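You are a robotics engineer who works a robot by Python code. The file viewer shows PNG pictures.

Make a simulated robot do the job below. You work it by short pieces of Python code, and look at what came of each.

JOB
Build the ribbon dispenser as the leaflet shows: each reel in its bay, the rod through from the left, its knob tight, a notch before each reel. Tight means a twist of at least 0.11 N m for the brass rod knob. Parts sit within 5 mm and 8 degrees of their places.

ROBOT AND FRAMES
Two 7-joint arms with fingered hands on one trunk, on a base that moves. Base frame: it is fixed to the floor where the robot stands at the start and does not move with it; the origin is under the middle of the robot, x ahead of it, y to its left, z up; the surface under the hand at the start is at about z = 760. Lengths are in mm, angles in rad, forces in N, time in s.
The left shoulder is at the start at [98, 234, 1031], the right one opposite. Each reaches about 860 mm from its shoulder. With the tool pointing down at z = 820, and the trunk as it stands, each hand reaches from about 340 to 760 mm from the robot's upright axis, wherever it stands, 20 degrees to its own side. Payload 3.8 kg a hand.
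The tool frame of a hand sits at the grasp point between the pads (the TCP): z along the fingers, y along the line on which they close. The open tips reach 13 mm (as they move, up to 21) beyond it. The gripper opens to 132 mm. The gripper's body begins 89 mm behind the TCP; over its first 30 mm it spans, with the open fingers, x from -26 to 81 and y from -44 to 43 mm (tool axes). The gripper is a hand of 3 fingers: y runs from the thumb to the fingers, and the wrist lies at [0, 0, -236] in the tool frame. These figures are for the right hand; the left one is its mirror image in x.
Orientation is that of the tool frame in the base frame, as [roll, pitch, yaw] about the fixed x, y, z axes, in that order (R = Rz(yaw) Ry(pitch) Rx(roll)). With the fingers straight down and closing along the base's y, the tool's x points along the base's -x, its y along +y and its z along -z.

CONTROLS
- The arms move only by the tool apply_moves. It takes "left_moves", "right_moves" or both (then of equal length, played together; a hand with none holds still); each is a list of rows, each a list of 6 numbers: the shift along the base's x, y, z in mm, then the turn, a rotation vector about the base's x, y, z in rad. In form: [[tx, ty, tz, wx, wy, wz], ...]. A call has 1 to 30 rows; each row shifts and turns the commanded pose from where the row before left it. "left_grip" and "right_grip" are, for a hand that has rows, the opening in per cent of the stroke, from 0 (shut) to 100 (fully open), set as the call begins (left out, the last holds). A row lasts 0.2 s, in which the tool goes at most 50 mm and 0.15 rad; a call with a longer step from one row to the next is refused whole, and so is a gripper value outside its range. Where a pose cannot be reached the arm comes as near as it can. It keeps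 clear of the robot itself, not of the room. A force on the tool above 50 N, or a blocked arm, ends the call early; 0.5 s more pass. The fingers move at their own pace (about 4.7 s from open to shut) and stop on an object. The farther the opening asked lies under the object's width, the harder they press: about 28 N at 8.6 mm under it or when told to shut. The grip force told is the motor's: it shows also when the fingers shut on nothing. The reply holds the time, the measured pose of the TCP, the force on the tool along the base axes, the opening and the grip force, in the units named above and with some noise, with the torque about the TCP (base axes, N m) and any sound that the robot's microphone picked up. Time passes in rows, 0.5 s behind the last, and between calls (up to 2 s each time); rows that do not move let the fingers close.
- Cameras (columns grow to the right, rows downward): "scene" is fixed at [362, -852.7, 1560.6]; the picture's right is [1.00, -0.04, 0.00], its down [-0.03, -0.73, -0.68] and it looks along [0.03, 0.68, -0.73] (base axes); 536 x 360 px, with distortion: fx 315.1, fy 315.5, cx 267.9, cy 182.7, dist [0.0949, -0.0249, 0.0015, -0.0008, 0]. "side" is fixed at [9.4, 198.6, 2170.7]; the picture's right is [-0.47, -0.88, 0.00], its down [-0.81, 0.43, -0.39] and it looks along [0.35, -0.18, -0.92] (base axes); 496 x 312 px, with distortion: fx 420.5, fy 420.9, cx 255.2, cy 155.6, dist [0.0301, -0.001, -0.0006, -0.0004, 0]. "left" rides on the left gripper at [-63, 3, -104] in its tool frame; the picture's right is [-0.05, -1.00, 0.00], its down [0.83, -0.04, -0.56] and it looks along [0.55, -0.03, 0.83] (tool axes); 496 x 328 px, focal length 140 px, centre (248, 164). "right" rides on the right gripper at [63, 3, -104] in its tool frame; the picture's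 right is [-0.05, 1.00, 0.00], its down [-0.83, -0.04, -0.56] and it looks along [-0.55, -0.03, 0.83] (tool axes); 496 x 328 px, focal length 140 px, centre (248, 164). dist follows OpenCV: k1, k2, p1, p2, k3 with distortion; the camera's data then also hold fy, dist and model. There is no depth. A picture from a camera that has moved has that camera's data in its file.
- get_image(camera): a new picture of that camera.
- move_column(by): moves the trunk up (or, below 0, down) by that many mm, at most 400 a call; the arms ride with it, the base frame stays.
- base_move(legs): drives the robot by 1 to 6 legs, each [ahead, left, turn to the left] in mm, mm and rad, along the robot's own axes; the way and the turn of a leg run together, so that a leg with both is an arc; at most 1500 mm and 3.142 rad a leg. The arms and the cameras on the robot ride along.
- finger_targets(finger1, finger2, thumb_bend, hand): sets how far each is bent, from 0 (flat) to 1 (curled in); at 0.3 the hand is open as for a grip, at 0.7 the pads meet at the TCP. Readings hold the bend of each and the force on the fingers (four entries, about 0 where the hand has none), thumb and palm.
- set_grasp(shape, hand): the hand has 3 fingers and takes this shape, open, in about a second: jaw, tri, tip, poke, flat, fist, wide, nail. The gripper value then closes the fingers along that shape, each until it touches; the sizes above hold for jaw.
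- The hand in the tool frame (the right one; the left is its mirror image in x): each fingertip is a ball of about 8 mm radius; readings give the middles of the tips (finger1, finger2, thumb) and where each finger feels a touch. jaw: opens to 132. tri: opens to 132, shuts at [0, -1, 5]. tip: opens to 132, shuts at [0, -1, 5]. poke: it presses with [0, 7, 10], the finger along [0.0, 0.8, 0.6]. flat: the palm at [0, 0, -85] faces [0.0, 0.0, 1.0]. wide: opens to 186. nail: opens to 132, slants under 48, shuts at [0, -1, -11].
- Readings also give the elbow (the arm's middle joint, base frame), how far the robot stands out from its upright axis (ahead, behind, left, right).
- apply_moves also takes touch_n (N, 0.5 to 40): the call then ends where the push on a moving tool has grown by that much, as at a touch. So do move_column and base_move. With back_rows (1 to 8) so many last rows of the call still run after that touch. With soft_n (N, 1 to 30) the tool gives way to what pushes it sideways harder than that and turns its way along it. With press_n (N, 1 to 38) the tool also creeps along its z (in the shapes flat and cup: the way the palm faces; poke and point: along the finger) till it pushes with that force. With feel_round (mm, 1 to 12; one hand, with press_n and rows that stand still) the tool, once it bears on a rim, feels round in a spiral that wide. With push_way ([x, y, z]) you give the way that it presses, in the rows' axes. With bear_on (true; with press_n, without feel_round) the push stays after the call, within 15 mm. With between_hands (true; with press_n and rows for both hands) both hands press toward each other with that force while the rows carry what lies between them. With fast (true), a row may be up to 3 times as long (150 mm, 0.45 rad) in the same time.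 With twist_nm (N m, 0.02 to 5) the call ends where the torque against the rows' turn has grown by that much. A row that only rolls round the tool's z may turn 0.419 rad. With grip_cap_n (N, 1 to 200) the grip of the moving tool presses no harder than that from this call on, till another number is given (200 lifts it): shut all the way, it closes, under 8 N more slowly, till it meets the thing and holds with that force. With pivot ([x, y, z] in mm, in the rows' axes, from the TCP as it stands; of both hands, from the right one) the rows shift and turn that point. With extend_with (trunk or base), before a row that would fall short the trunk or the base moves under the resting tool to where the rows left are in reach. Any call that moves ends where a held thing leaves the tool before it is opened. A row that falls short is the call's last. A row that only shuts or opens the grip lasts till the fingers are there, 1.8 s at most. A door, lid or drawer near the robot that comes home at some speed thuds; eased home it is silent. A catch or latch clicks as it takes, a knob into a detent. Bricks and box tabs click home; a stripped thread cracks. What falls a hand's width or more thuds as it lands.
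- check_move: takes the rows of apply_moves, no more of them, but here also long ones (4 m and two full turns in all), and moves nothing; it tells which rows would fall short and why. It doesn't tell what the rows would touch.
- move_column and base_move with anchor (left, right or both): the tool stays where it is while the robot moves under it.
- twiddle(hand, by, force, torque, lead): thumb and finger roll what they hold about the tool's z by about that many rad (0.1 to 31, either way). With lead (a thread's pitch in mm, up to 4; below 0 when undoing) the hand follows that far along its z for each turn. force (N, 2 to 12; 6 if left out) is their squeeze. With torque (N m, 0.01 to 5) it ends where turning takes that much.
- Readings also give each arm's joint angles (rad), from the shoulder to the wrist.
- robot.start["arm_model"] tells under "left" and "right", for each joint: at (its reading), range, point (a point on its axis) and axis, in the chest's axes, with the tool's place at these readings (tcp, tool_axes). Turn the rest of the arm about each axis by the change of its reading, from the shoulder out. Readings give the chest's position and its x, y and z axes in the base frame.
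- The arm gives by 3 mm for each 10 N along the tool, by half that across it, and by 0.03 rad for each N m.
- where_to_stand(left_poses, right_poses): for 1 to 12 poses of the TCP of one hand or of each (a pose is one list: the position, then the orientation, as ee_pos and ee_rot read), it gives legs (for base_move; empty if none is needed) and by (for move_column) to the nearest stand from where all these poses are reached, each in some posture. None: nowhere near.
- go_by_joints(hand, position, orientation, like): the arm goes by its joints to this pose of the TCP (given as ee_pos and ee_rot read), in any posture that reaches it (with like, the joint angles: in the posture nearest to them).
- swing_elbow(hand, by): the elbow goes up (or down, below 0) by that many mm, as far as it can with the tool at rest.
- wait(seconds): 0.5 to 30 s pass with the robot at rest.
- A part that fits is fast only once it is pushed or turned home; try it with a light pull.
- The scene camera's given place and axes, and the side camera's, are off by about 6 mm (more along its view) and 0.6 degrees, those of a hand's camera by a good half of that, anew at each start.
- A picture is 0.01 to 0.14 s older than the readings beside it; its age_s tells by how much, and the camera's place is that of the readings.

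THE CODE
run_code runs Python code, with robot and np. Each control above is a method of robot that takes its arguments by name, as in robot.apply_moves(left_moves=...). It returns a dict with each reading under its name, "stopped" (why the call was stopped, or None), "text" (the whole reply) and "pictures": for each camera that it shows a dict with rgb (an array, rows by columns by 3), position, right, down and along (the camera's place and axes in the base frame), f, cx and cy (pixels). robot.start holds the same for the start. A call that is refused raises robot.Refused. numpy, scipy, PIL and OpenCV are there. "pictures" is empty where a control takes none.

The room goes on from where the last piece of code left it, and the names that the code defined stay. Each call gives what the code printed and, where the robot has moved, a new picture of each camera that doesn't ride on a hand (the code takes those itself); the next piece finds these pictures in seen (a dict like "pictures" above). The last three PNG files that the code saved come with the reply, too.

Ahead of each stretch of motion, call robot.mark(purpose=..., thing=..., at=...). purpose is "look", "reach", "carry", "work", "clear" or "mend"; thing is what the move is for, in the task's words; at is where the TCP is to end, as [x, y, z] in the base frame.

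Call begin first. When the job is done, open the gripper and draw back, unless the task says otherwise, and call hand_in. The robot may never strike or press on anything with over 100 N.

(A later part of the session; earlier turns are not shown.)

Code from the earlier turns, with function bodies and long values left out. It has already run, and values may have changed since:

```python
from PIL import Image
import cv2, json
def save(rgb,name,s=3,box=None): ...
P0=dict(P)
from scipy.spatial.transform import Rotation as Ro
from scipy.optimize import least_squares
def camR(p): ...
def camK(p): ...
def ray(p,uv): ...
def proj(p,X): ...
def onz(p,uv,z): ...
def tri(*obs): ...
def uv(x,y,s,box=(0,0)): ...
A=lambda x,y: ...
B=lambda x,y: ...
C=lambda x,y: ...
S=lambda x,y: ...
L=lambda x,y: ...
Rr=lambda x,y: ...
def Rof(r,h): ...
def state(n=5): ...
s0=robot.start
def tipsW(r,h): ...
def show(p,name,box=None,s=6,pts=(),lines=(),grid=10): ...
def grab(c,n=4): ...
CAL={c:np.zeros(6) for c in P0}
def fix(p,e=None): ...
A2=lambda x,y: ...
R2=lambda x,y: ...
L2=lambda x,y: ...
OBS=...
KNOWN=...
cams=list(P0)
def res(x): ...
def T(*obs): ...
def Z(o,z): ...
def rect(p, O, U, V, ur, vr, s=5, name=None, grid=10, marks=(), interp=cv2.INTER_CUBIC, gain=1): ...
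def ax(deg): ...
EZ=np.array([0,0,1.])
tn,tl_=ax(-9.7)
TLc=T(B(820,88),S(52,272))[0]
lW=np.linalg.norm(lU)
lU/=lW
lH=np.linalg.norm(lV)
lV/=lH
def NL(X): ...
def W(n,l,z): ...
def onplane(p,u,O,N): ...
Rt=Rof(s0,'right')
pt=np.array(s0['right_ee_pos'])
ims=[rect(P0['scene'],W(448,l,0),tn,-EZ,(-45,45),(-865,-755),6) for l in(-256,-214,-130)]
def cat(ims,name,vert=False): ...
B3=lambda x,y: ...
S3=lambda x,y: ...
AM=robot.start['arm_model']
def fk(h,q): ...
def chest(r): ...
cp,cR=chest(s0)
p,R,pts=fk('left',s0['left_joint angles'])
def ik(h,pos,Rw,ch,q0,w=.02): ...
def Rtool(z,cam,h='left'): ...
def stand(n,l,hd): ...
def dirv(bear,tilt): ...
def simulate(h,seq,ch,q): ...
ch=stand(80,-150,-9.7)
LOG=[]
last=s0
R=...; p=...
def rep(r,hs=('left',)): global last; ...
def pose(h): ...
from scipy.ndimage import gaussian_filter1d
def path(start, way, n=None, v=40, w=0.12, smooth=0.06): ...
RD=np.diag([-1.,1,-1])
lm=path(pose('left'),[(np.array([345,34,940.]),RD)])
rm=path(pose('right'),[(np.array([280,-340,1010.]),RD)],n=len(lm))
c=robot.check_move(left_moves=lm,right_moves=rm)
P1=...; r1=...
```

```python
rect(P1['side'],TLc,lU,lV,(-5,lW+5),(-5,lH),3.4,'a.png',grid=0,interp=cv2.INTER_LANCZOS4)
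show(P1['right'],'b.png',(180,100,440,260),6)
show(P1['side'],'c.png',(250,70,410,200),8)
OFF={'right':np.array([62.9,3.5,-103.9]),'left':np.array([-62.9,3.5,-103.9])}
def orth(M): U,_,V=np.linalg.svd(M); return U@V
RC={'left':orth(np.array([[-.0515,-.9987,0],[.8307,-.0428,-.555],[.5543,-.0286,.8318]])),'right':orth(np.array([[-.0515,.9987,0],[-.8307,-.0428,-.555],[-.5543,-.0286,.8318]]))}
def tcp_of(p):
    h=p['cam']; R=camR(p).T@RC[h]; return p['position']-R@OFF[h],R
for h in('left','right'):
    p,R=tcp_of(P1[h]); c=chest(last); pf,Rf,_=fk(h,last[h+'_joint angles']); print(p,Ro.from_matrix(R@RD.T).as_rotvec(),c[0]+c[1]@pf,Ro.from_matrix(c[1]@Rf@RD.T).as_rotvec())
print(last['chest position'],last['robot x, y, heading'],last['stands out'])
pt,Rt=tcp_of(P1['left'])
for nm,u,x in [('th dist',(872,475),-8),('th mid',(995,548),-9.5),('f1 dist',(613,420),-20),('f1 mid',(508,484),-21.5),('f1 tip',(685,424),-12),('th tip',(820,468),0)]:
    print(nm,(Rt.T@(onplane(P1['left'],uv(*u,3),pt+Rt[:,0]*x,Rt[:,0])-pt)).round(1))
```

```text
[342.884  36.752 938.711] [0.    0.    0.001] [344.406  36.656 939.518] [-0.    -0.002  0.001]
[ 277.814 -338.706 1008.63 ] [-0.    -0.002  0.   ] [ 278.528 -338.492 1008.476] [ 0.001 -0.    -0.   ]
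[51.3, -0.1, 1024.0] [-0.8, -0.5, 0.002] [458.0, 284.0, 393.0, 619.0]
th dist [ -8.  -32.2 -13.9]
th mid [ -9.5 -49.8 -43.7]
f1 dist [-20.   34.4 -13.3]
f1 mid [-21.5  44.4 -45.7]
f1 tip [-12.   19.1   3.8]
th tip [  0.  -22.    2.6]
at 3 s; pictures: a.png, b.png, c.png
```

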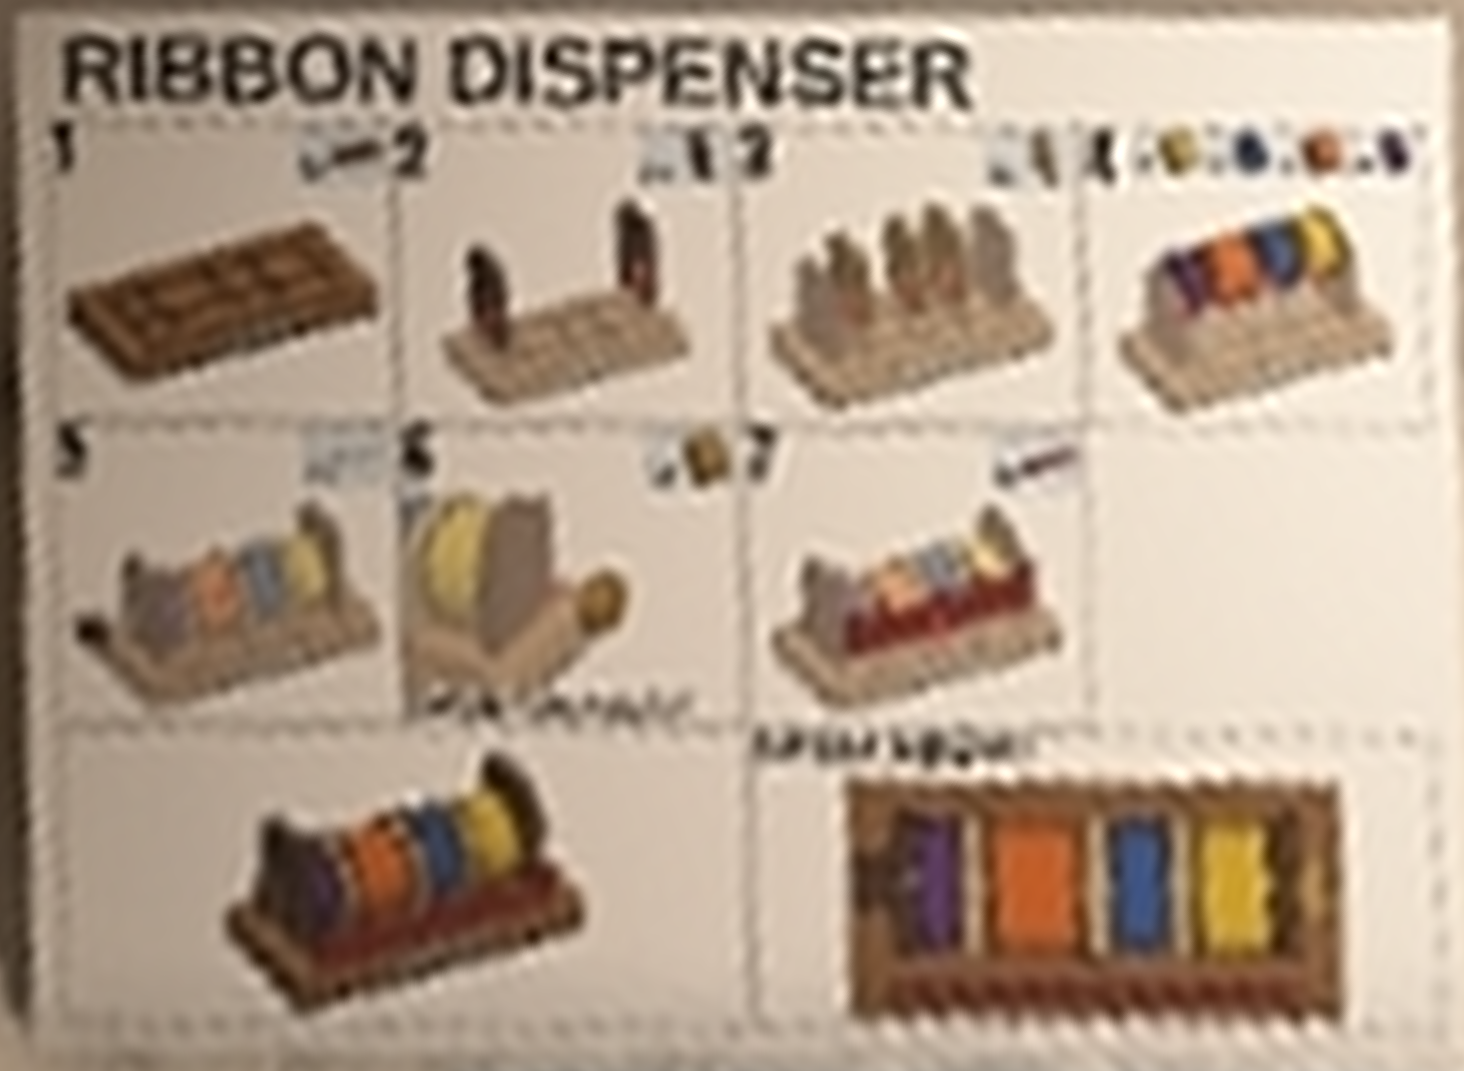

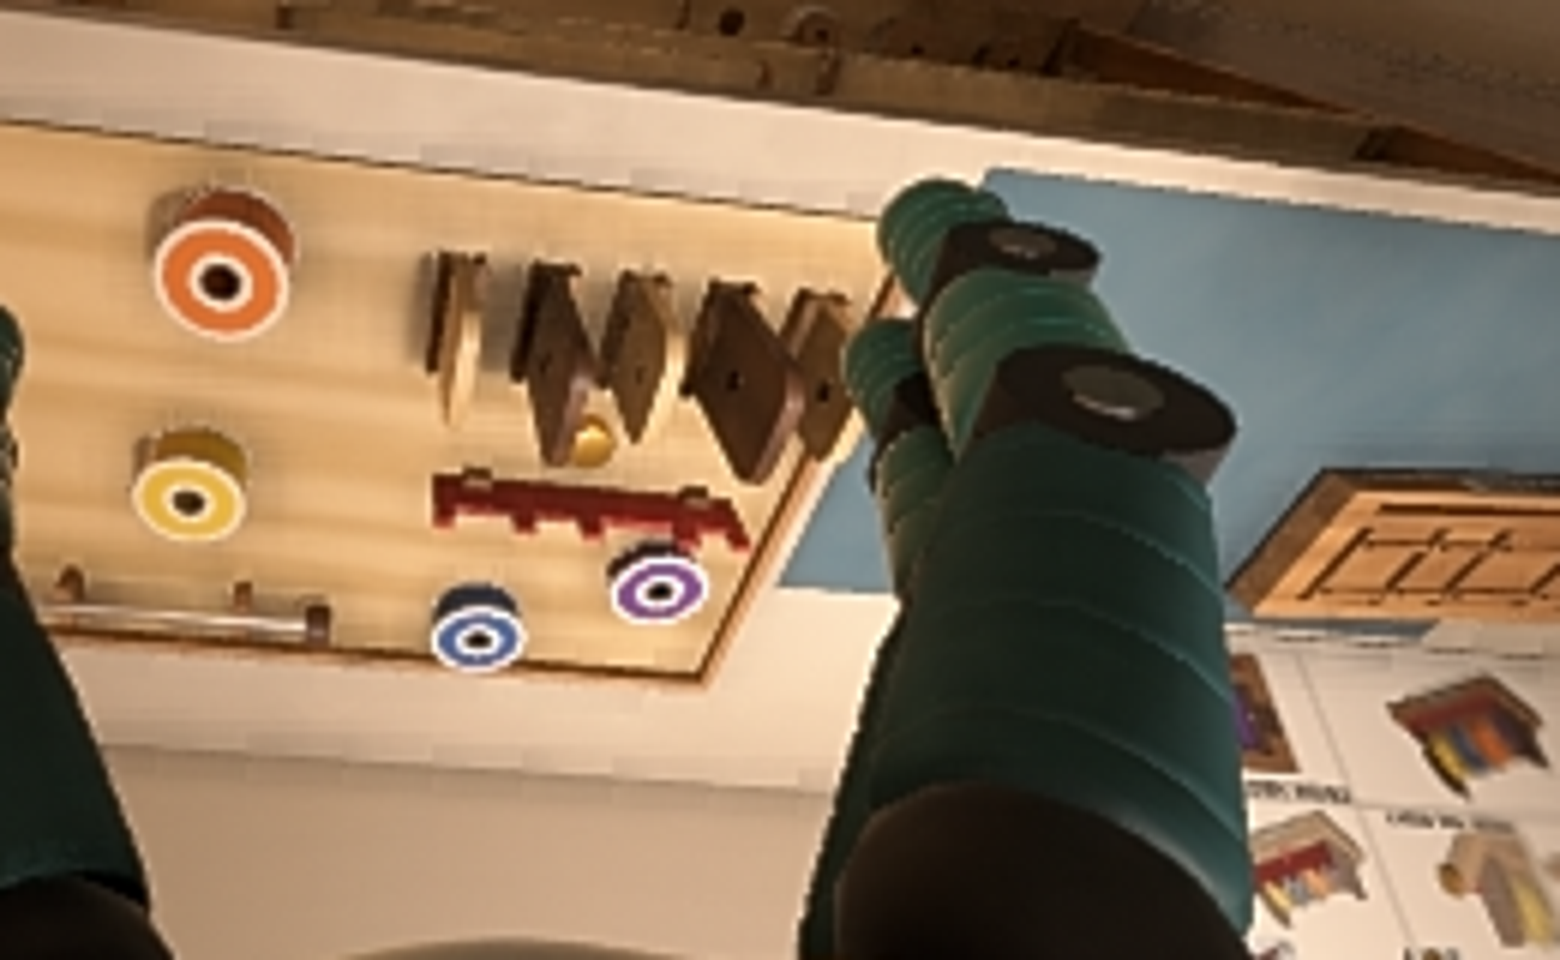

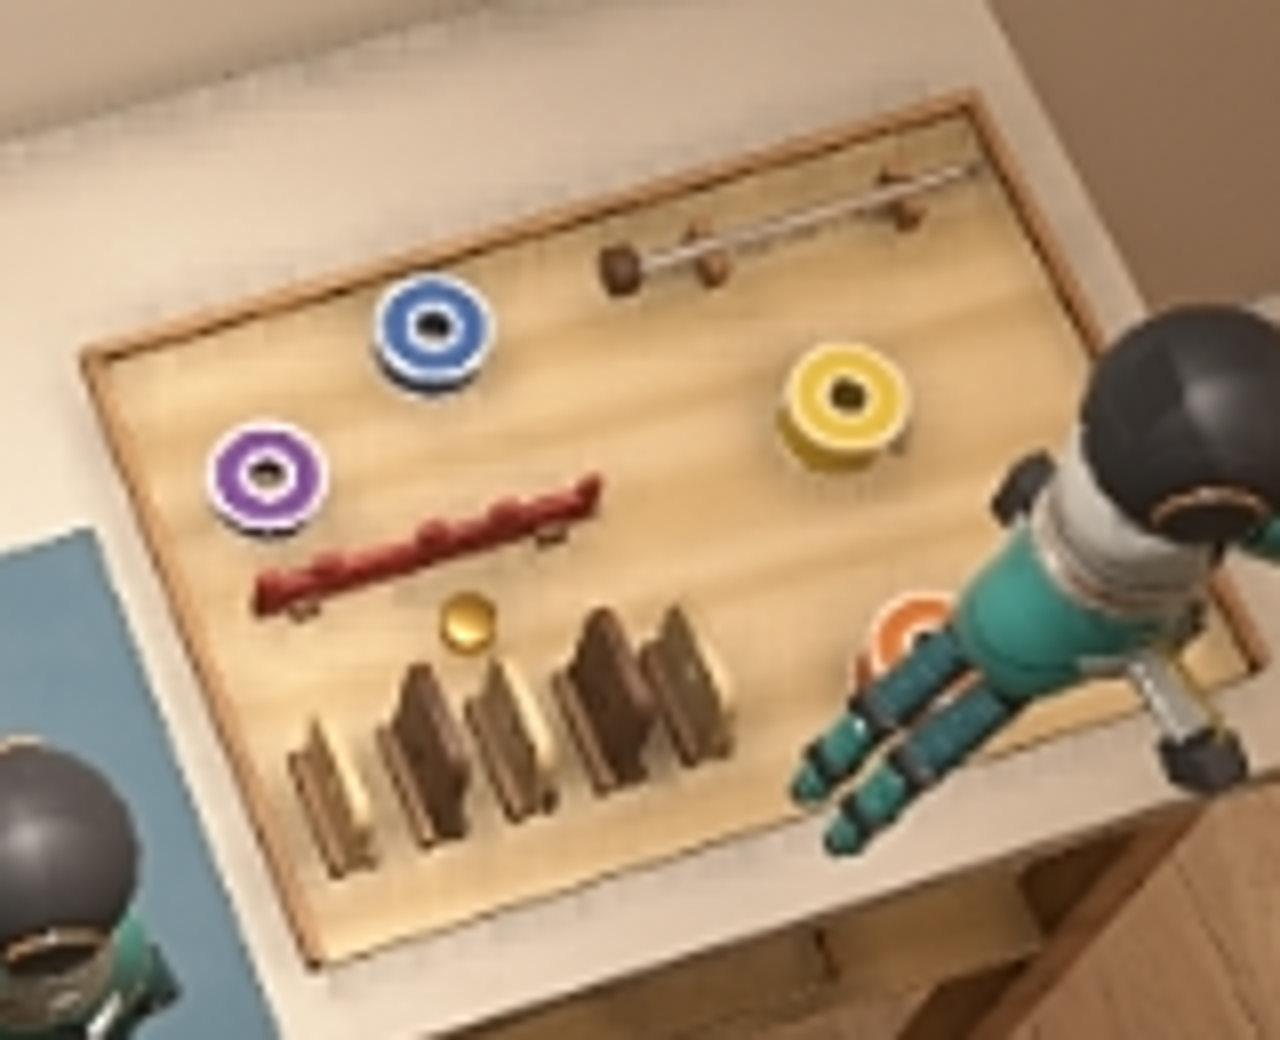

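```python
robot.mark(purpose='reach',thing='first end post',at=W(453,-126,840).tolist())
rep(robot.base_move(legs=[[96,-168,-0.171]]),('left','right'))
print(last['robot x, y, heading'],last['chest position'])
def snap(cs=cams,n=4):
    D={c:grab(c,n) for c in cs}
    for c in D: D[c]['r']=LOG[-1]
    return D
P2=snap()
def poses(h,D):
    p,R=tcp_of(D[h]); r=D[h]['r']; c=chest(r); pf,Rf,_=fk(h,r[h+'_joint angles'])
    print(h,'cam',NL(p),'fk',NL(c[0]+c[1]@pf),'read',NL(r[h+'_ee_pos']))
poses('left',P2);poses('right',P2)
show(P2['left'],'a.png',None,3); show(P2['right'],'b.png',(160,60,440,240),5);
```

```text
t 9.0 stopped: stopped in leg 1: the robot was blocked (the scanner: something stands in the base's way); the commanded pose is now the measured one
   stops so far : 1
   stopped in leg 1 : the robot was blocked (the scanner: something stands in the base's way); the commanded pose is now the measured one
   left NL [435.7 -88.5 939.6] xyz [414.6, -160.7, 939.6] rot [3.141, 0.0, 2.999] F [0.3, 0.3, 0.0] M [0.07, 0.01, 0.0] w 24.6 g 0.0
     tips [[-12.2, 20.9, 4.5], [12.5, 21.6, 4.8], [0.3, -21.3, 3.9]] ff [0.0, 0.0, 0.1, 0.0, 0.0, 0.0] bend [0.62, 0.62, 0.63] q [2.337, 0.92, -1.162, 2.162, -1.138, 1.641, 0.236] elbow [ 470.7  209.4 1144.6]
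   right NL [ 380.6 -465.5 1008.5] xyz [296.7, -523.0, 1008.5] rot [-3.14, -0.001, 2.998] F [0.3, 0.3, -0.3] M [-0.01, 0.02, 0.04] w 131.9 g 0.0
     tips [[12.0, 73.9, 5.2], [-11.6, 73.8, 4.4], [0.6, -74.3, 3.6]] ff [0.1, 0.0, 0.0, 0.0, 0.1, 0.1] bend [0.3, 0.3, 0.3] q [-0.117, 1.806, 1.457, 2.229, -0.867, 2.009, 2.594] elbow [ 231.9 -683.3 1101.4]
[73.0, -147.0, -0.142] [120.7, -155.2, 1023.4]
left cam [435.3 -87.8 939.6] fk [436.6 -88.5 938.9] read [435.7 -88.5 939.6]
right cam [ 379.5 -463.4 1007.7] fk [ 381.  -465.  1007.9] read [ 380.6 -465.5 1008.5]
at 9 s; pictures: scene, side, a.png, b.png
```

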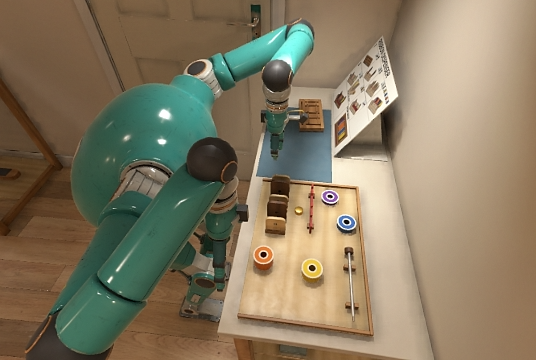

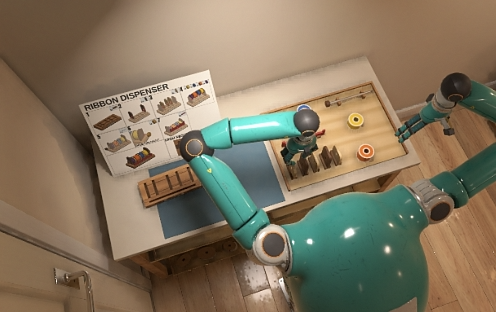

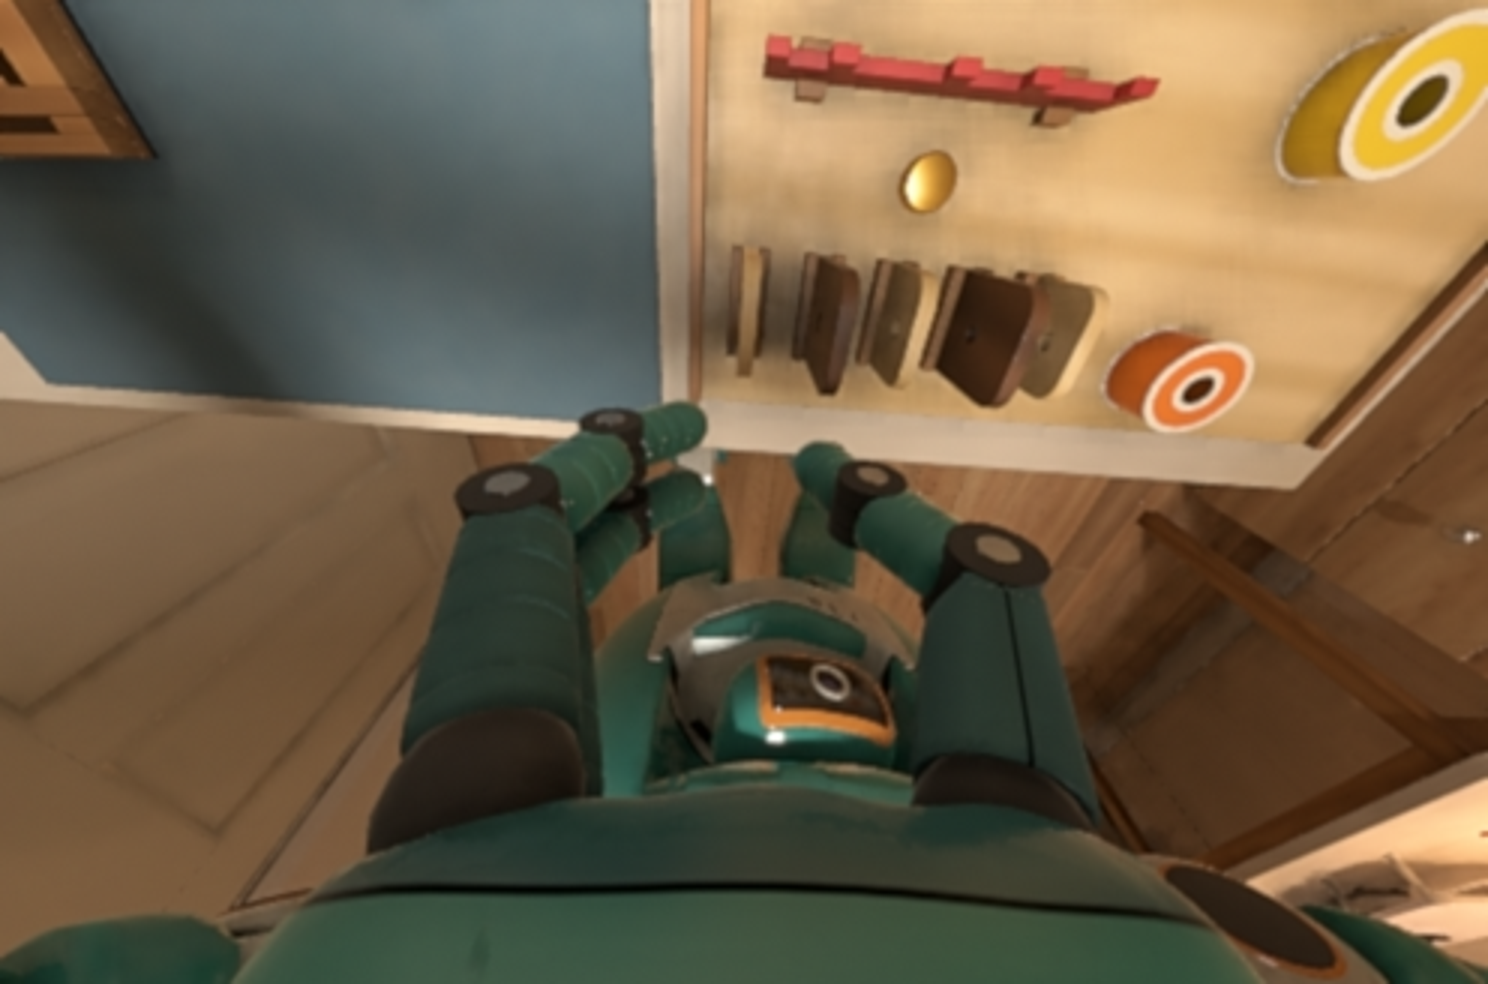

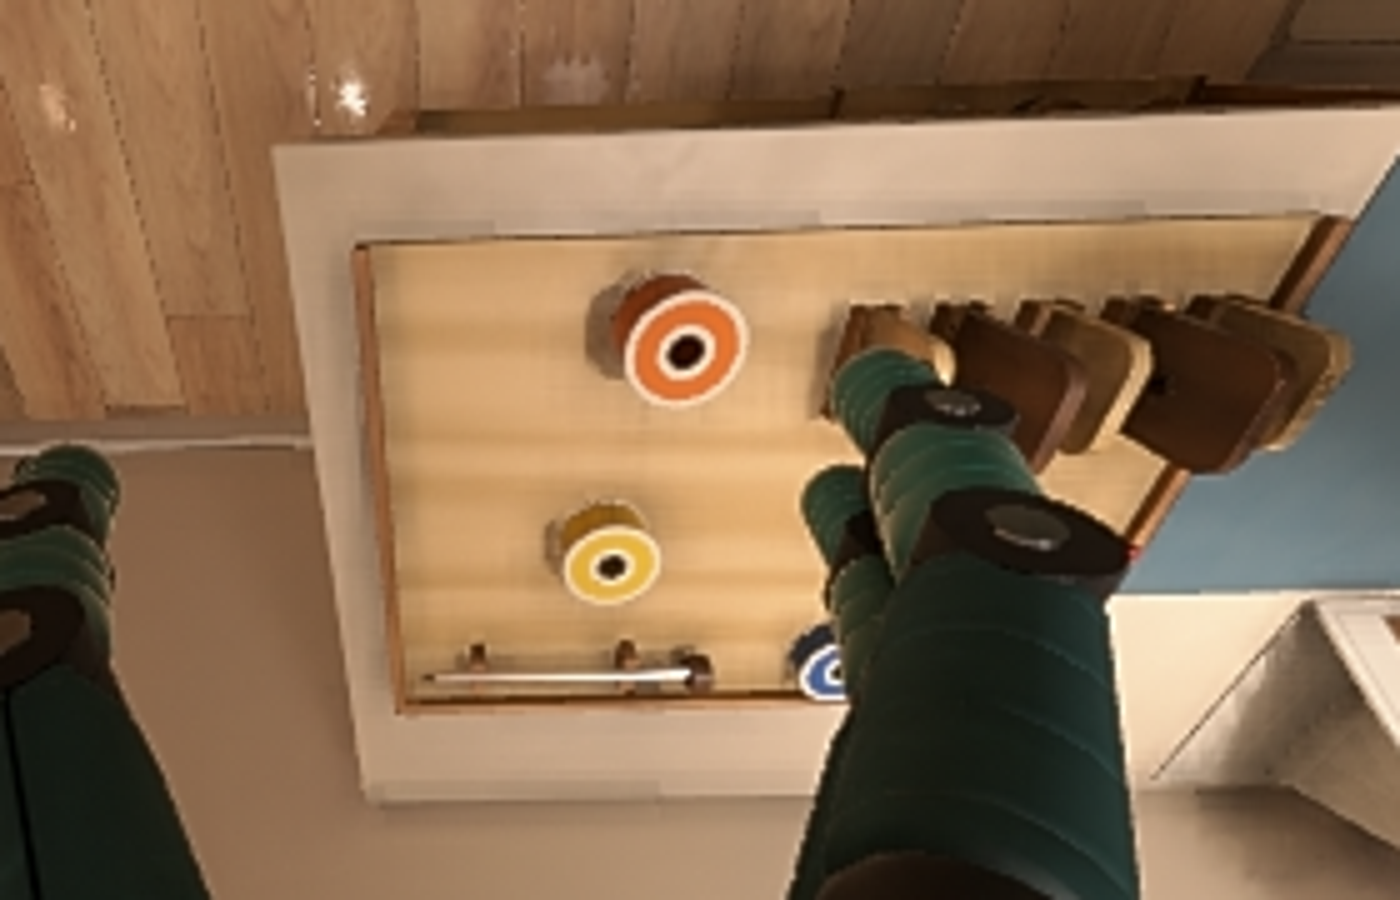

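```python
for c in P0: P0[c]['r']=s0; P1[c]['r']=r1
def tcp_best(p):
    h=p['cam']; r=p['r']; p1,R1=tcp_of(p); c=chest(r); pf,Rf,_=fk(h,r[h+'_joint angles'])
    return (p1+np.array(r[h+'_ee_pos'])+.7*(c[0]+c[1]@pf))/2.7, orth(R1+Rof(r,h)+c[1]@Rf)
def settle(D):
    for h in('left','right'):
        if h in D and 'tcp' not in D[h]:
            p=D[h]; t,R=tcp_best(p); p['tcp']=t; p['R']=R; p['position']=t+R@OFF[h]; p['right'],p['down'],p['along']=RC[h]@R.T
    return D
for D in(P0,P1,P2): settle(D)
_snap=snap
def snap(cs=cams,n=4): return settle(_snap(cs,n))
def fix(p,e=None,d=None):
    e=CAL[p['cam']] if e is None else e
    e=e+(p.get('d',0) if d is None else d)
    q=dict(p); R=camR(p); q['position']=p['position']+R.T@e[:3]
    q['right'],q['down'],q['along']=Ro.from_rotvec(e[3:]).as_matrix().T@R
    return q
V=lambda p,s,b=(0,0):(lambda x,y:(p,uv(x,y,s,b)))
l1=V(P1['left'],3); r1_=V(P1['right'],6,(180,100)); c1=V(P1['side'],8,(250,70)); l2=V(P2['left'],3); r2=V(P2['right'],5,(160,60))
OBS['purple']+=[r1_(660,591)];OBS['blue']+=[r1_(478,638)];OBS['orange']+=[r1_(221,283),l2(1198,389),r2(686,351)];OBS['knob']+=[l2(930,182)]
OBS['yellow']=[A(610,720),c1(847,396),r1_(188,501),l2(1422,100),r2(612,566)]
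OBS['matNL']+=[l1(199,142),l2(48,382)];OBS['matNR']+=[l1(946,329),r1_(989,168)];OBS['matFR']+=[r1_(778,586)]
OBS['rodtip']=[A(900,1095),C(980,168),r2(422,681)];OBS['rodhead']+=[r1_(317,623),r2(695,672)]
def BA(KNOWN,extra=None,verbose=True):
    names=list(OBS); views=[]
    for n in names:
        for p,u in OBS[n]:
            if p['cam'] in('left','right') and not any(p is v for v in views): views.append(p)
    vid={id(v):i for i,v in enumerate(views)}; nv=len(views)
    def res(x):
        E={c:x[6*i:6*i+6] for i,c in enumerate(cams)}; D=x[24:24+6*nv].reshape(-1,6); X=x[24+6*nv:].reshape(-1,3); out=[]; cache={}
        def F(p):
            if id(p) not in cache: cache[id(p)]=fix(p,E[p['cam']],D[vid[id(p)]] if id(p) in vid else np.zeros(6))
            return cache[id(p)]
        for c in cams:
            s=1 if c in('scene','side') else .55
            out+=list(E[c]/(s*np.array([4,4,8,.007,.007,.007])))
        out+=list((D/np.array([.5,.5,.5,.001,.001,.001])).ravel())
        for n,Xi in zip(names,X):
            for p,u in OBS[n]: out+=list((proj(F(p),Xi)[0]-u)/(.15 if n in('purple','blue','orange','yellow') else .35))
        zs=[X[names.index(n)][2] for n in names if n.startswith('mat')]
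        out+=[(z-np.mean(zs))/.2 for z in zs]
        zs=[X[names.index(n)][2] for n in ['bFR','bNR','bFL','bNL']]
        out+=[(z-np.mean(zs))/.3 for z in zs]
        for Xk,(p,u),s in KNOWN: out+=list((proj(fix(p,E[p['cam']],np.zeros(6)),Xk)[0]-u)/s)
        return np.array(out)
    x0=np.r_[np.ravel([CAL[c] for c in cams]),np.zeros(6*nv),np.ravel([T(*OBS[n])[0] for n in names])]
    sol=least_squares(res,x0,loss='soft_l1',x_scale='jac',max_nfev=40)
    for i,c in enumerate(cams): CAL[c]=sol.x[6*i:6*i+6]; print(c,CAL[c][:3],CAL[c][3:]*1000)
    for i,v in enumerate(views): v['d']=sol.x[24+6*i:30+6*i]; print(v['cam'],v['d'][:3].round(1),(v['d'][3:]*1000).round(1))
    PT={}
    for n,X in zip(names,sol.x[24+6*nv:].reshape(-1,3)): PT[n]=X; print(n,NL(X),[float(np.round(np.linalg.norm(proj(fix(p),X)[0]-u),1)) for p,u in OBS[n]])
    print([np.round(proj(fix(p,None,np.zeros(6)),X)[0]-u,1).tolist() for X,(p,u),s in KNOWN])
    return PT
TW=lambda p,x:p['tcp']+np.asarray(x,float)@p['R'].T
KN=KNOWN[:6]+[(TW(P0['right'],[12,74,5]),R2(1379,203),2),(TW(P0['right'],[-12,74,5]),R2(1328,357),2),(TW(P0['right'],[0,-75,4]),R2(236,334),2),(TW(P0['left'],[-12,74,5]),L2(268,838),2),(TW(P0['left'],[0,-75,4]),L2(1263,951),2),
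 (TW(P2['left'],[-12,21,4.7]),l2(680,428),1),(TW(P2['left'],[0,-21.5,3.9]),l2(820,466),1)]
PT=BA(KN)
def ball(p,c,r=8):
    o=fix(p)['position']; d=c-o; D=np.linalg.norm(d); d/=D; a=np.cross(d,[.3,.5,.8]);a/=np.linalg.norm(a);b=np.cross(d,a); t=np.linspace(0,2*np.pi,40)[:,None]
    return c-d*r*r/D+r*np.sqrt(1-r*r/D/D)*(np.cos(t)*a+np.sin(t)*b)
def circ(c,a,b,r,n=40): t=np.linspace(0,2*np.pi,n)[:,None]; return c+r*(np.cos(t)*a+np.sin(t)*b)
def plate(o,n,l,H,up=EZ,w=29,t=4,rc=12,hh=38):
    a=np.linspace(0,np.pi/2,8); o2=np.r_[[[w,0]],np.c_[w-rc+rc*np.cos(a),H-rc+rc*np.sin(a)],np.c_[-w+rc-rc*np.sin(a),H-rc+rc*np.cos(a)],[[-w,0],[w,0]]]
    return [o+s*t*l+o2[:,:1]*n+o2[:,1:]*up for s in(-1,1)]+[circ(o+s*t*l+hh*up,n,up,5) for s in(-1,1)]
Ls=sum([plate(W(454,-84-42*i,768),tn,tl_,80 if i%2 else 60) for i in range(5)],[])
show(P2['left'],'a.png',(210,70,380,180),9,lines=Ls+[ball(P2['left'],TW(P2['left'],x)) for x in([-12,21,4.7],[12,21,4.7],[0,-21.5,3.9])])
show(P1['left'],'b.png',(340,0,496,120),9,lines=Ls);show(P1['right'],'c.png',(240,130,330,190),14,lines=Ls);
```

```text
scene [ 4.434  0.694 -7.876] [-13.43   -0.661  11.021]
side [ 0.906 -3.037  1.779] [-0.081 -5.969 -1.904]
left [-1.011  1.489 -4.999] [-0.712 -1.125 -0.768]
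right [-3.979  1.368 -6.036] [-3.529 -0.72   2.548]
left [0.4 0.4 0. ] [-0.2  0.2  0.9]
right [ 0.1 -0.1  0. ] [ 0.2  0.1 -0. ]
right [ 0.2 -0.1 -0.2] [-0.   0.4 -0. ]
left [-0.3  0.1  0. ] [-0.2  0.1 -1.2]
right [-0.3  0.4  0.1] [-0.4 -0.5  0.2]
left [-0.2 -0.1 -0.1] [ 0.2 -0.4  0. ]
purple [ 616.5 -112.6  782.8] [0.1, 0.0, 0.0, 0.2, 0.1]
blue [ 663.4 -211.3  788.5] [0.2, 0.1, 0.1, 0.1, 0.3]
orange [ 433.8 -357.6  804.8] [0.1, 0.2, 0.0, 0.1, 0.2, 0.0, 0.1]
knob [ 520.7 -176.3  774.3] [0.2, 0.1, 0.2, 0.2, 0.3]
rodhead [ 664.8 -307.   784.6] [0.4, 0.4, 0.3, 0.2, 0.3]
matFR [625.9 -31.  760.1] [0.9, 0.5, 0.3, 0.3, 0.4]
matNR [362.7 -31.1 760.1] [0.4, 0.3, 0.1, 0.3]
matNL [362.5 399.4 760.1] [0.4, 0.3, 0.0, 0.1, 0.2]
matFL [626.1 398.3 760.1] [0.1, 0.0]
bFR [595.5 238.4 781.4] [0.8, 0.2, 0.2]
bNR [498.8 231.3 781.3] [0.3, 0.2, 0.1]
bFL [578.9 440.9 781.4] [0.3, 0.2, 1.0]
bNL [484.2 433.1 781.3] [0.2, 0.2, 0.3]
trayFL [709.6 -50.3 770.7] [0.6, 0.8, 0.3, 1.3]
yellow [ 564.7 -376.4  796.7] [0.1, 0.1, 0.2, 0.0, 0.1]
rodtip [ 665.9 -491.6  782.8] [0.2, 0.4, 0.9]
[[-0.5, -0.1], [0.0, -0.5], [0.0, -0.0], [-0.2, -0.8], [0.5, -0.3], [0.2, -0.4], [-0.5, -1.0], [-0.6, 0.1], [-0.1, 0.5], [1.2, -1.4], [-0.9, -0.2], [0.3, -1.3], [-0.2, 0.5]]
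at 9 s; pictures: a.png, b.png, c.png
```

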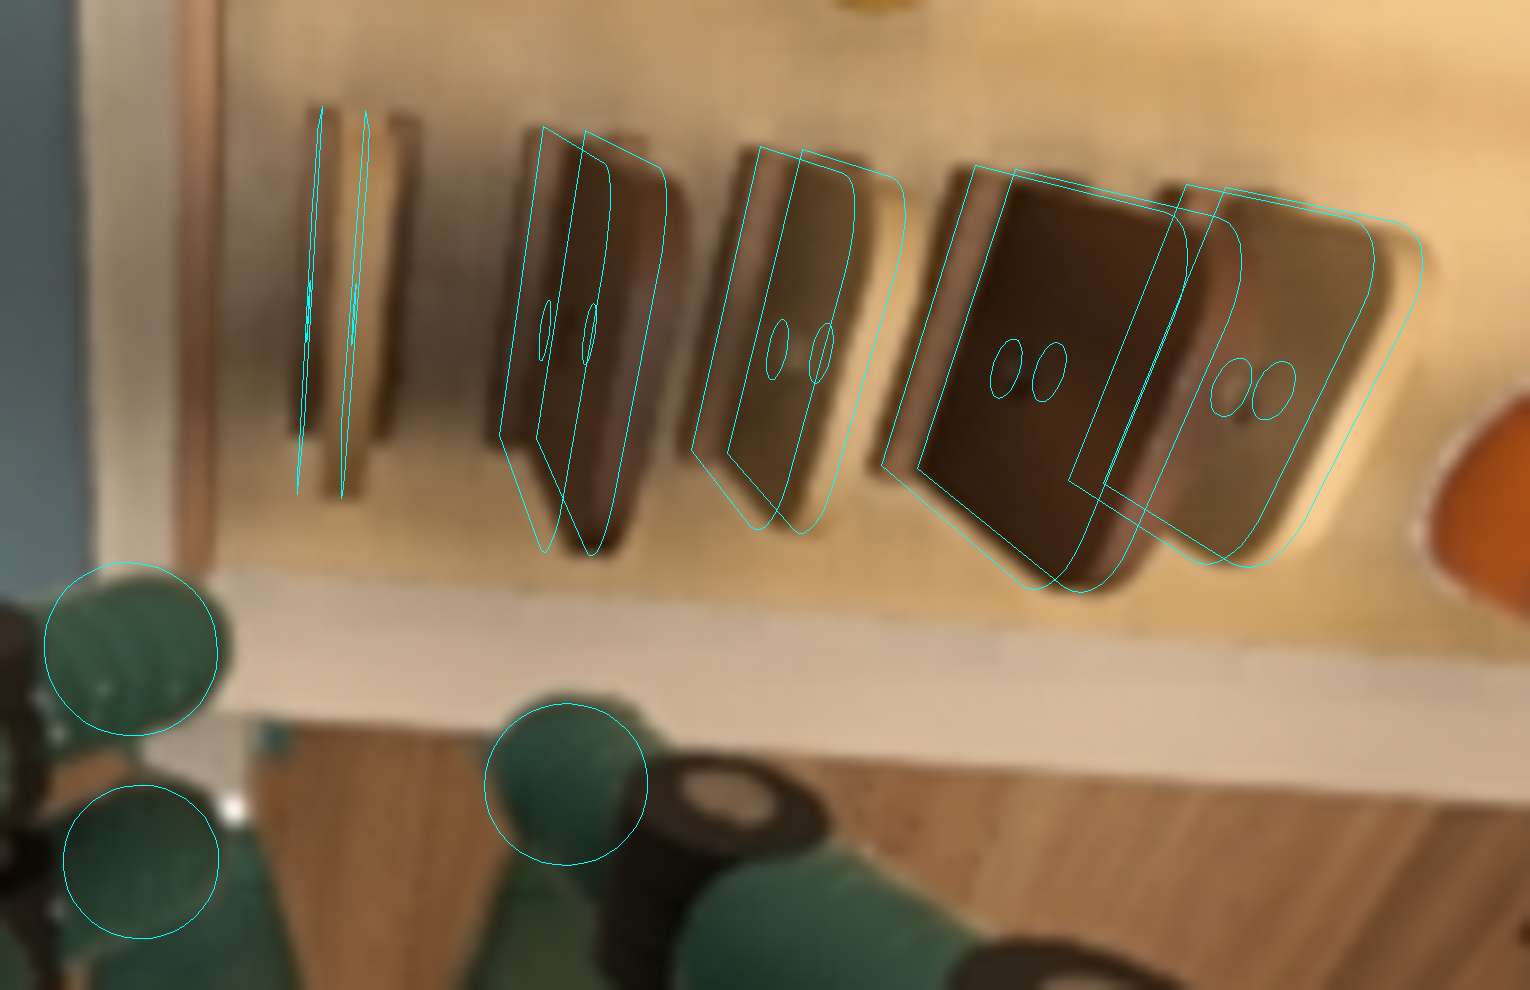

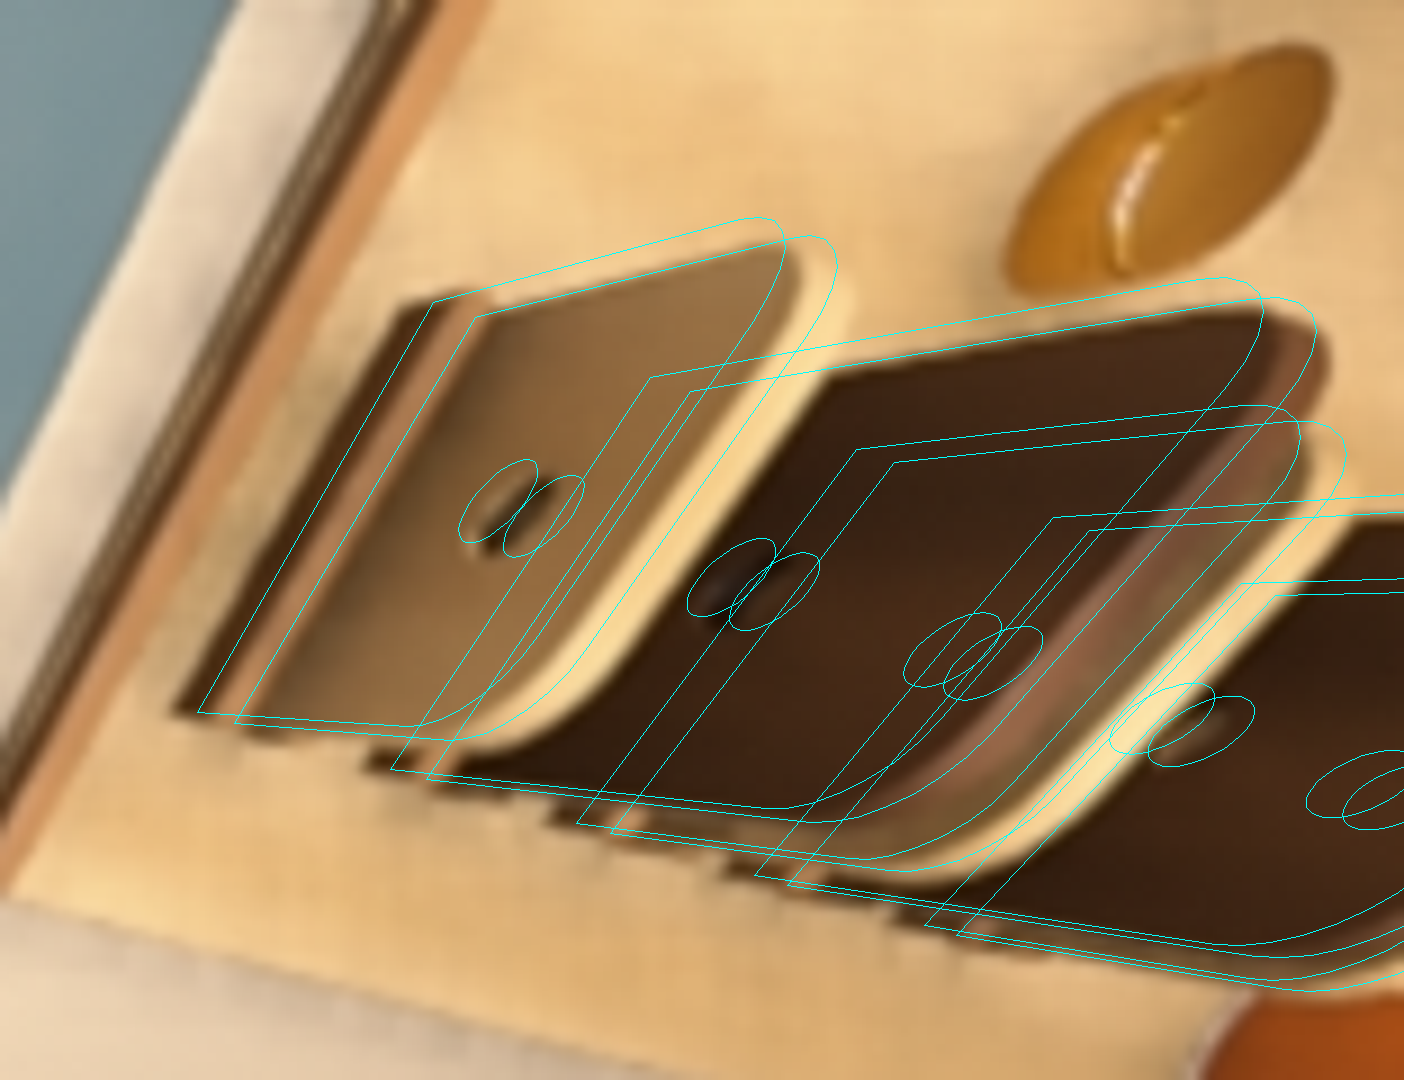

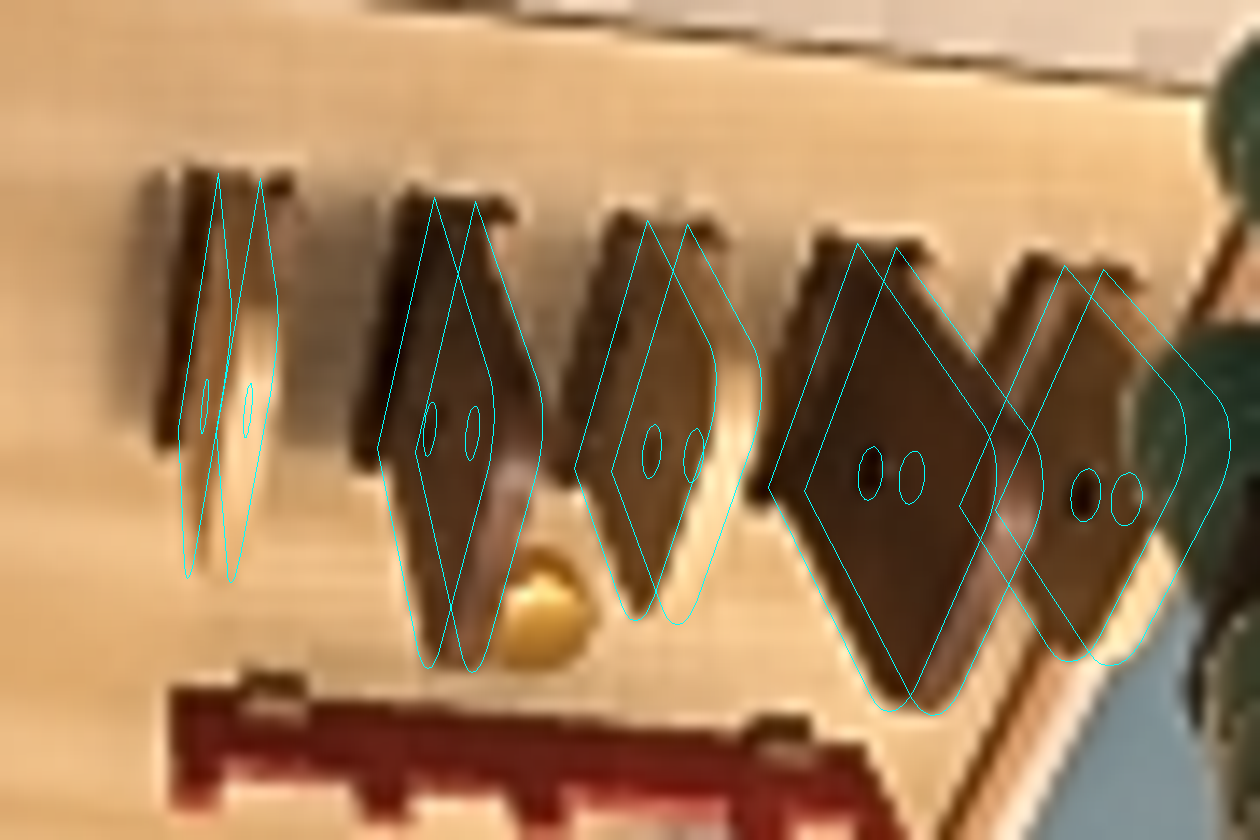

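```python
def pose(h):
    r=last; c=chest(r); pf,Rf,_=fk(h,r[h+'_joint angles']); p=robot.get_image(camera=h)['pictures'][h]; p['cam']=h; p['r']=r
    return tcp_best(p)
def go(h,way,grip=None,v=40,w=.12,n=None,check=True,smooth=.06,tail=0,**kw):
    rows=path(pose(h),way,n=n,v=v,w=w,smooth=smooth)+[[0]*6]*tail
    assert len(rows)<=30,len(rows)
    if check:
        c=robot.check_move(**{h+'_moves':rows})
        if 'every row is in reach' not in c['text']: print(c['text']); raise Exception('not in reach')
    if grip is not None: kw[h+'_grip']=grip
    return rep(robot.apply_moves(**{h+'_moves':rows},**kw),(h,))
def rel(h,rows,grip=None,**kw):
    rows=[list(map(float,r))+[0.]*(6-len(r)) for r in rows]
    if grip is not None: kw[h+'_grip']=grip
    return rep(robot.apply_moves(**{h+'_moves':rows},**kw),(h,))
def mark(purpose,thing,at): robot.mark(purpose=purpose,thing=thing,at=[round(float(a),1) for a in at])
RP=Rtool(-EZ,tn)
mark('reach','first end post',W(453.3,-129.5,838))
go('left',[(W(453.3,-129.5,872),RP)],grip=16,v=25)
P3=snap(); print(NL(P3['left']['tcp']))
def plate(o,n,l,H,up=EZ,w=28,t=3.75,rc=12,hh=38):
    a=np.linspace(0,np.pi/2,8); o2=np.r_[[[w,0]],np.c_[w-rc+rc*np.cos(a),H-rc+rc*np.sin(a)],np.c_[-w+rc-rc*np.sin(a),H-rc+rc*np.cos(a)],[[-w,0],[w,0]]]
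    return [o+s*t*l+o2[:,:1]*n+o2[:,1:]*up for s in(-1,1)]+[circ(o+s*t*l+hh*up,n,up,4.5) for s in(-1,1)]
PL=[-88,-129.5,-170.5,-212,-253]
def balls(p,h='left',src=None):
    src=src or p; return [ball(p,TW(src,x)) for x in src['r'][h+'_fingertips']]
Ls=sum([plate(W(453.3,PL[i],767),tn,tl_,80 if i%2 else 60) for i in range(5)],[])
show(P3['left'],'a.png',(180,70,400,230),7,lines=Ls+balls(P3['left']));
```

```text
t 10.5 stopped: None
   left joints allow a turn about the tool's z of : [3.142, -3.142]
   stops so far : 1
   left NL [ 455.4 -129.3  871.3] xyz [427.1, -204.2, 871.3] rot [3.135, -0.005, 2.973] F [-0.7, -0.1, 0.8] M [-0.01, 0.0, 0.0] w 20.7 g 0.1
     tips [[-11.4, 19.1, 4.8], [12.0, 18.6, 4.7], [0.0, -19.9, 3.9]] ff [0.1, 0.0, 0.0, 0.0, 0.1, 0.0] bend [0.63, 0.63, 0.64] q [2.241, 0.763, -1.272, 2.086, -1.328, 1.569, 0.229] elbow [ 495.2  165.2 1099.4]
[ 454.9 -129.2  871.4]
at 10 s; pictures: scene, side, a.png
```

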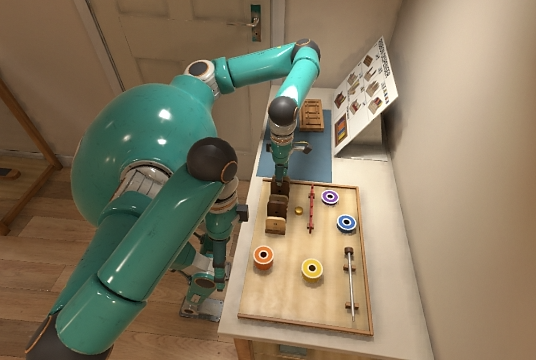

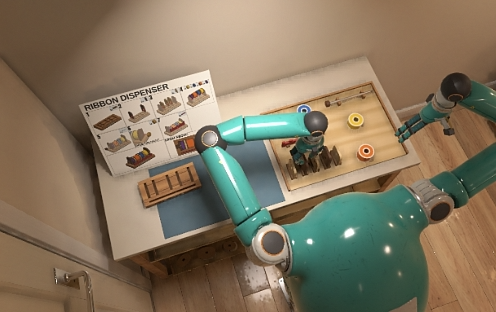

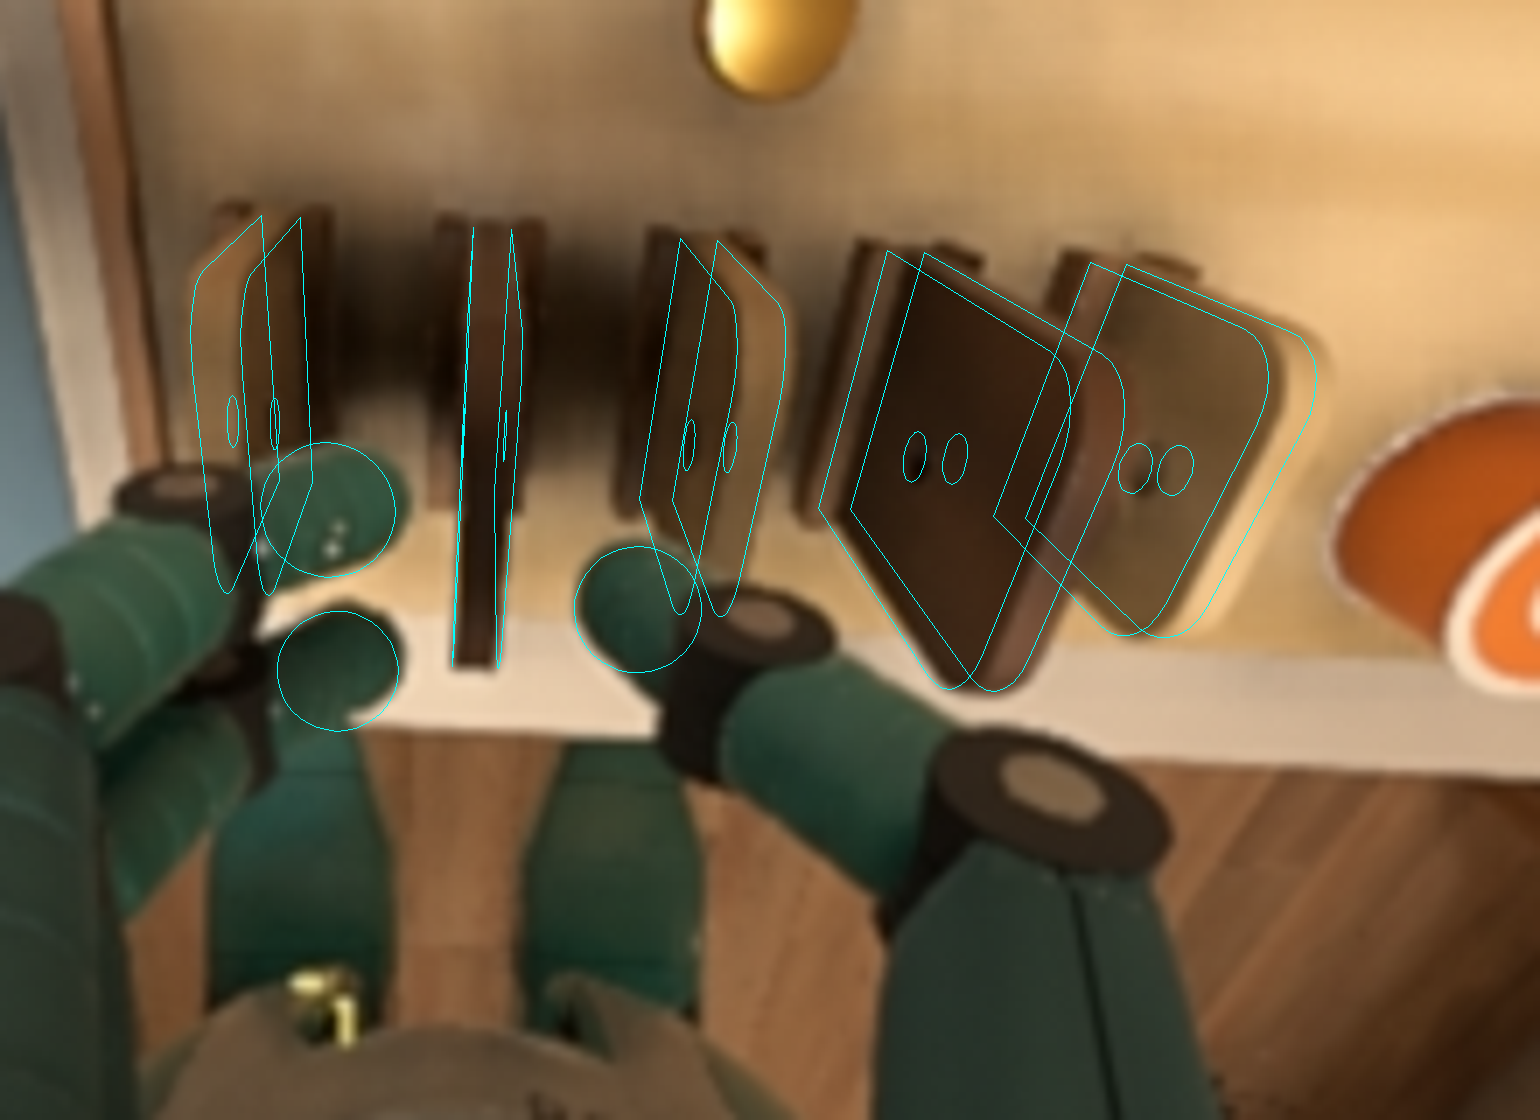

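```python
go('left',[(W(453.3,-129.0,838),RP)],v=20)
rel('left',[[0,0,0]],grip=0)
P4=snap(); print(NL(P4['left']['tcp']),Ro.from_matrix(P4['left']['R']@RP.T).as_rotvec())
show(P4['left'],'a.png',(200,70,310,210),8,lines=Ls[4:8]+balls(P4['left']));show(P4['right'],'b.png',(360,90,470,200),9,lines=Ls[4:8]+balls(P4['right'],src=P4['left']));
```

```text
t 11.6 stopped: None
   left joints allow a turn about the tool's z of : [3.142, -2.793]
   stops so far : 1
   left NL [ 453.6 -130.2  839.4] xyz [425.2, -204.8, 839.4] rot [-3.138, 0.0, 2.971] F [0.9, -0.2, -0.7] M [-0.01, 0.01, -0.01] w 20.7 g 0.1
     tips [[-11.4, 19.1, 4.8], [12.0, 18.6, 4.7], [0.0, -19.9, 3.9]] ff [0.1, 0.0, 0.1, 0.0, 0.0, 0.1] bend [0.63, 0.63, 0.64] q [2.182, 0.754, -1.312, 2.121, -1.415, 1.525, 0.251] elbow [ 498.4  164.5 1083.8]
t 12.8 stopped: None
   left_mean force : [0.22, 0.02, -0.06]
   left_touch : [[-11.7, 4.1, 4.6], [11.9, 4.4, 4.2], [0.0, -3.1, 2.9]]
   right_mean force : [0.16, 0.26, 0.17]
   left joints allow a turn about the tool's z of : [3.142, -2.793]
   stops so far : 1
   left NL [ 453.8 -130.   839.4] xyz [425.4, -204.6, 839.4] rot [-3.138, 0.0, 2.973] F [-0.3, 0.5, 0.4] M [0.02, 0.02, -0.03] w 4.4 g 28.1
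     tips [[-11.8, 8.7, 4.7], [12.0, 9.0, 5.2], [0.0, -8.5, 3.2]] ff [12.0, 12.4, 0.0, 0.0, 23.9, 0.1] bend [0.69, 0.69, 0.69] q [2.182, 0.754, -1.312, 2.121, -1.414, 1.525, 0.25] elbow [ 498.4  164.5 1083.8]
[ 453.5 -129.6  838.4] [-0.004  0.002 -0.001]
at 13 s; pictures: scene, side, a.png, b.png
```

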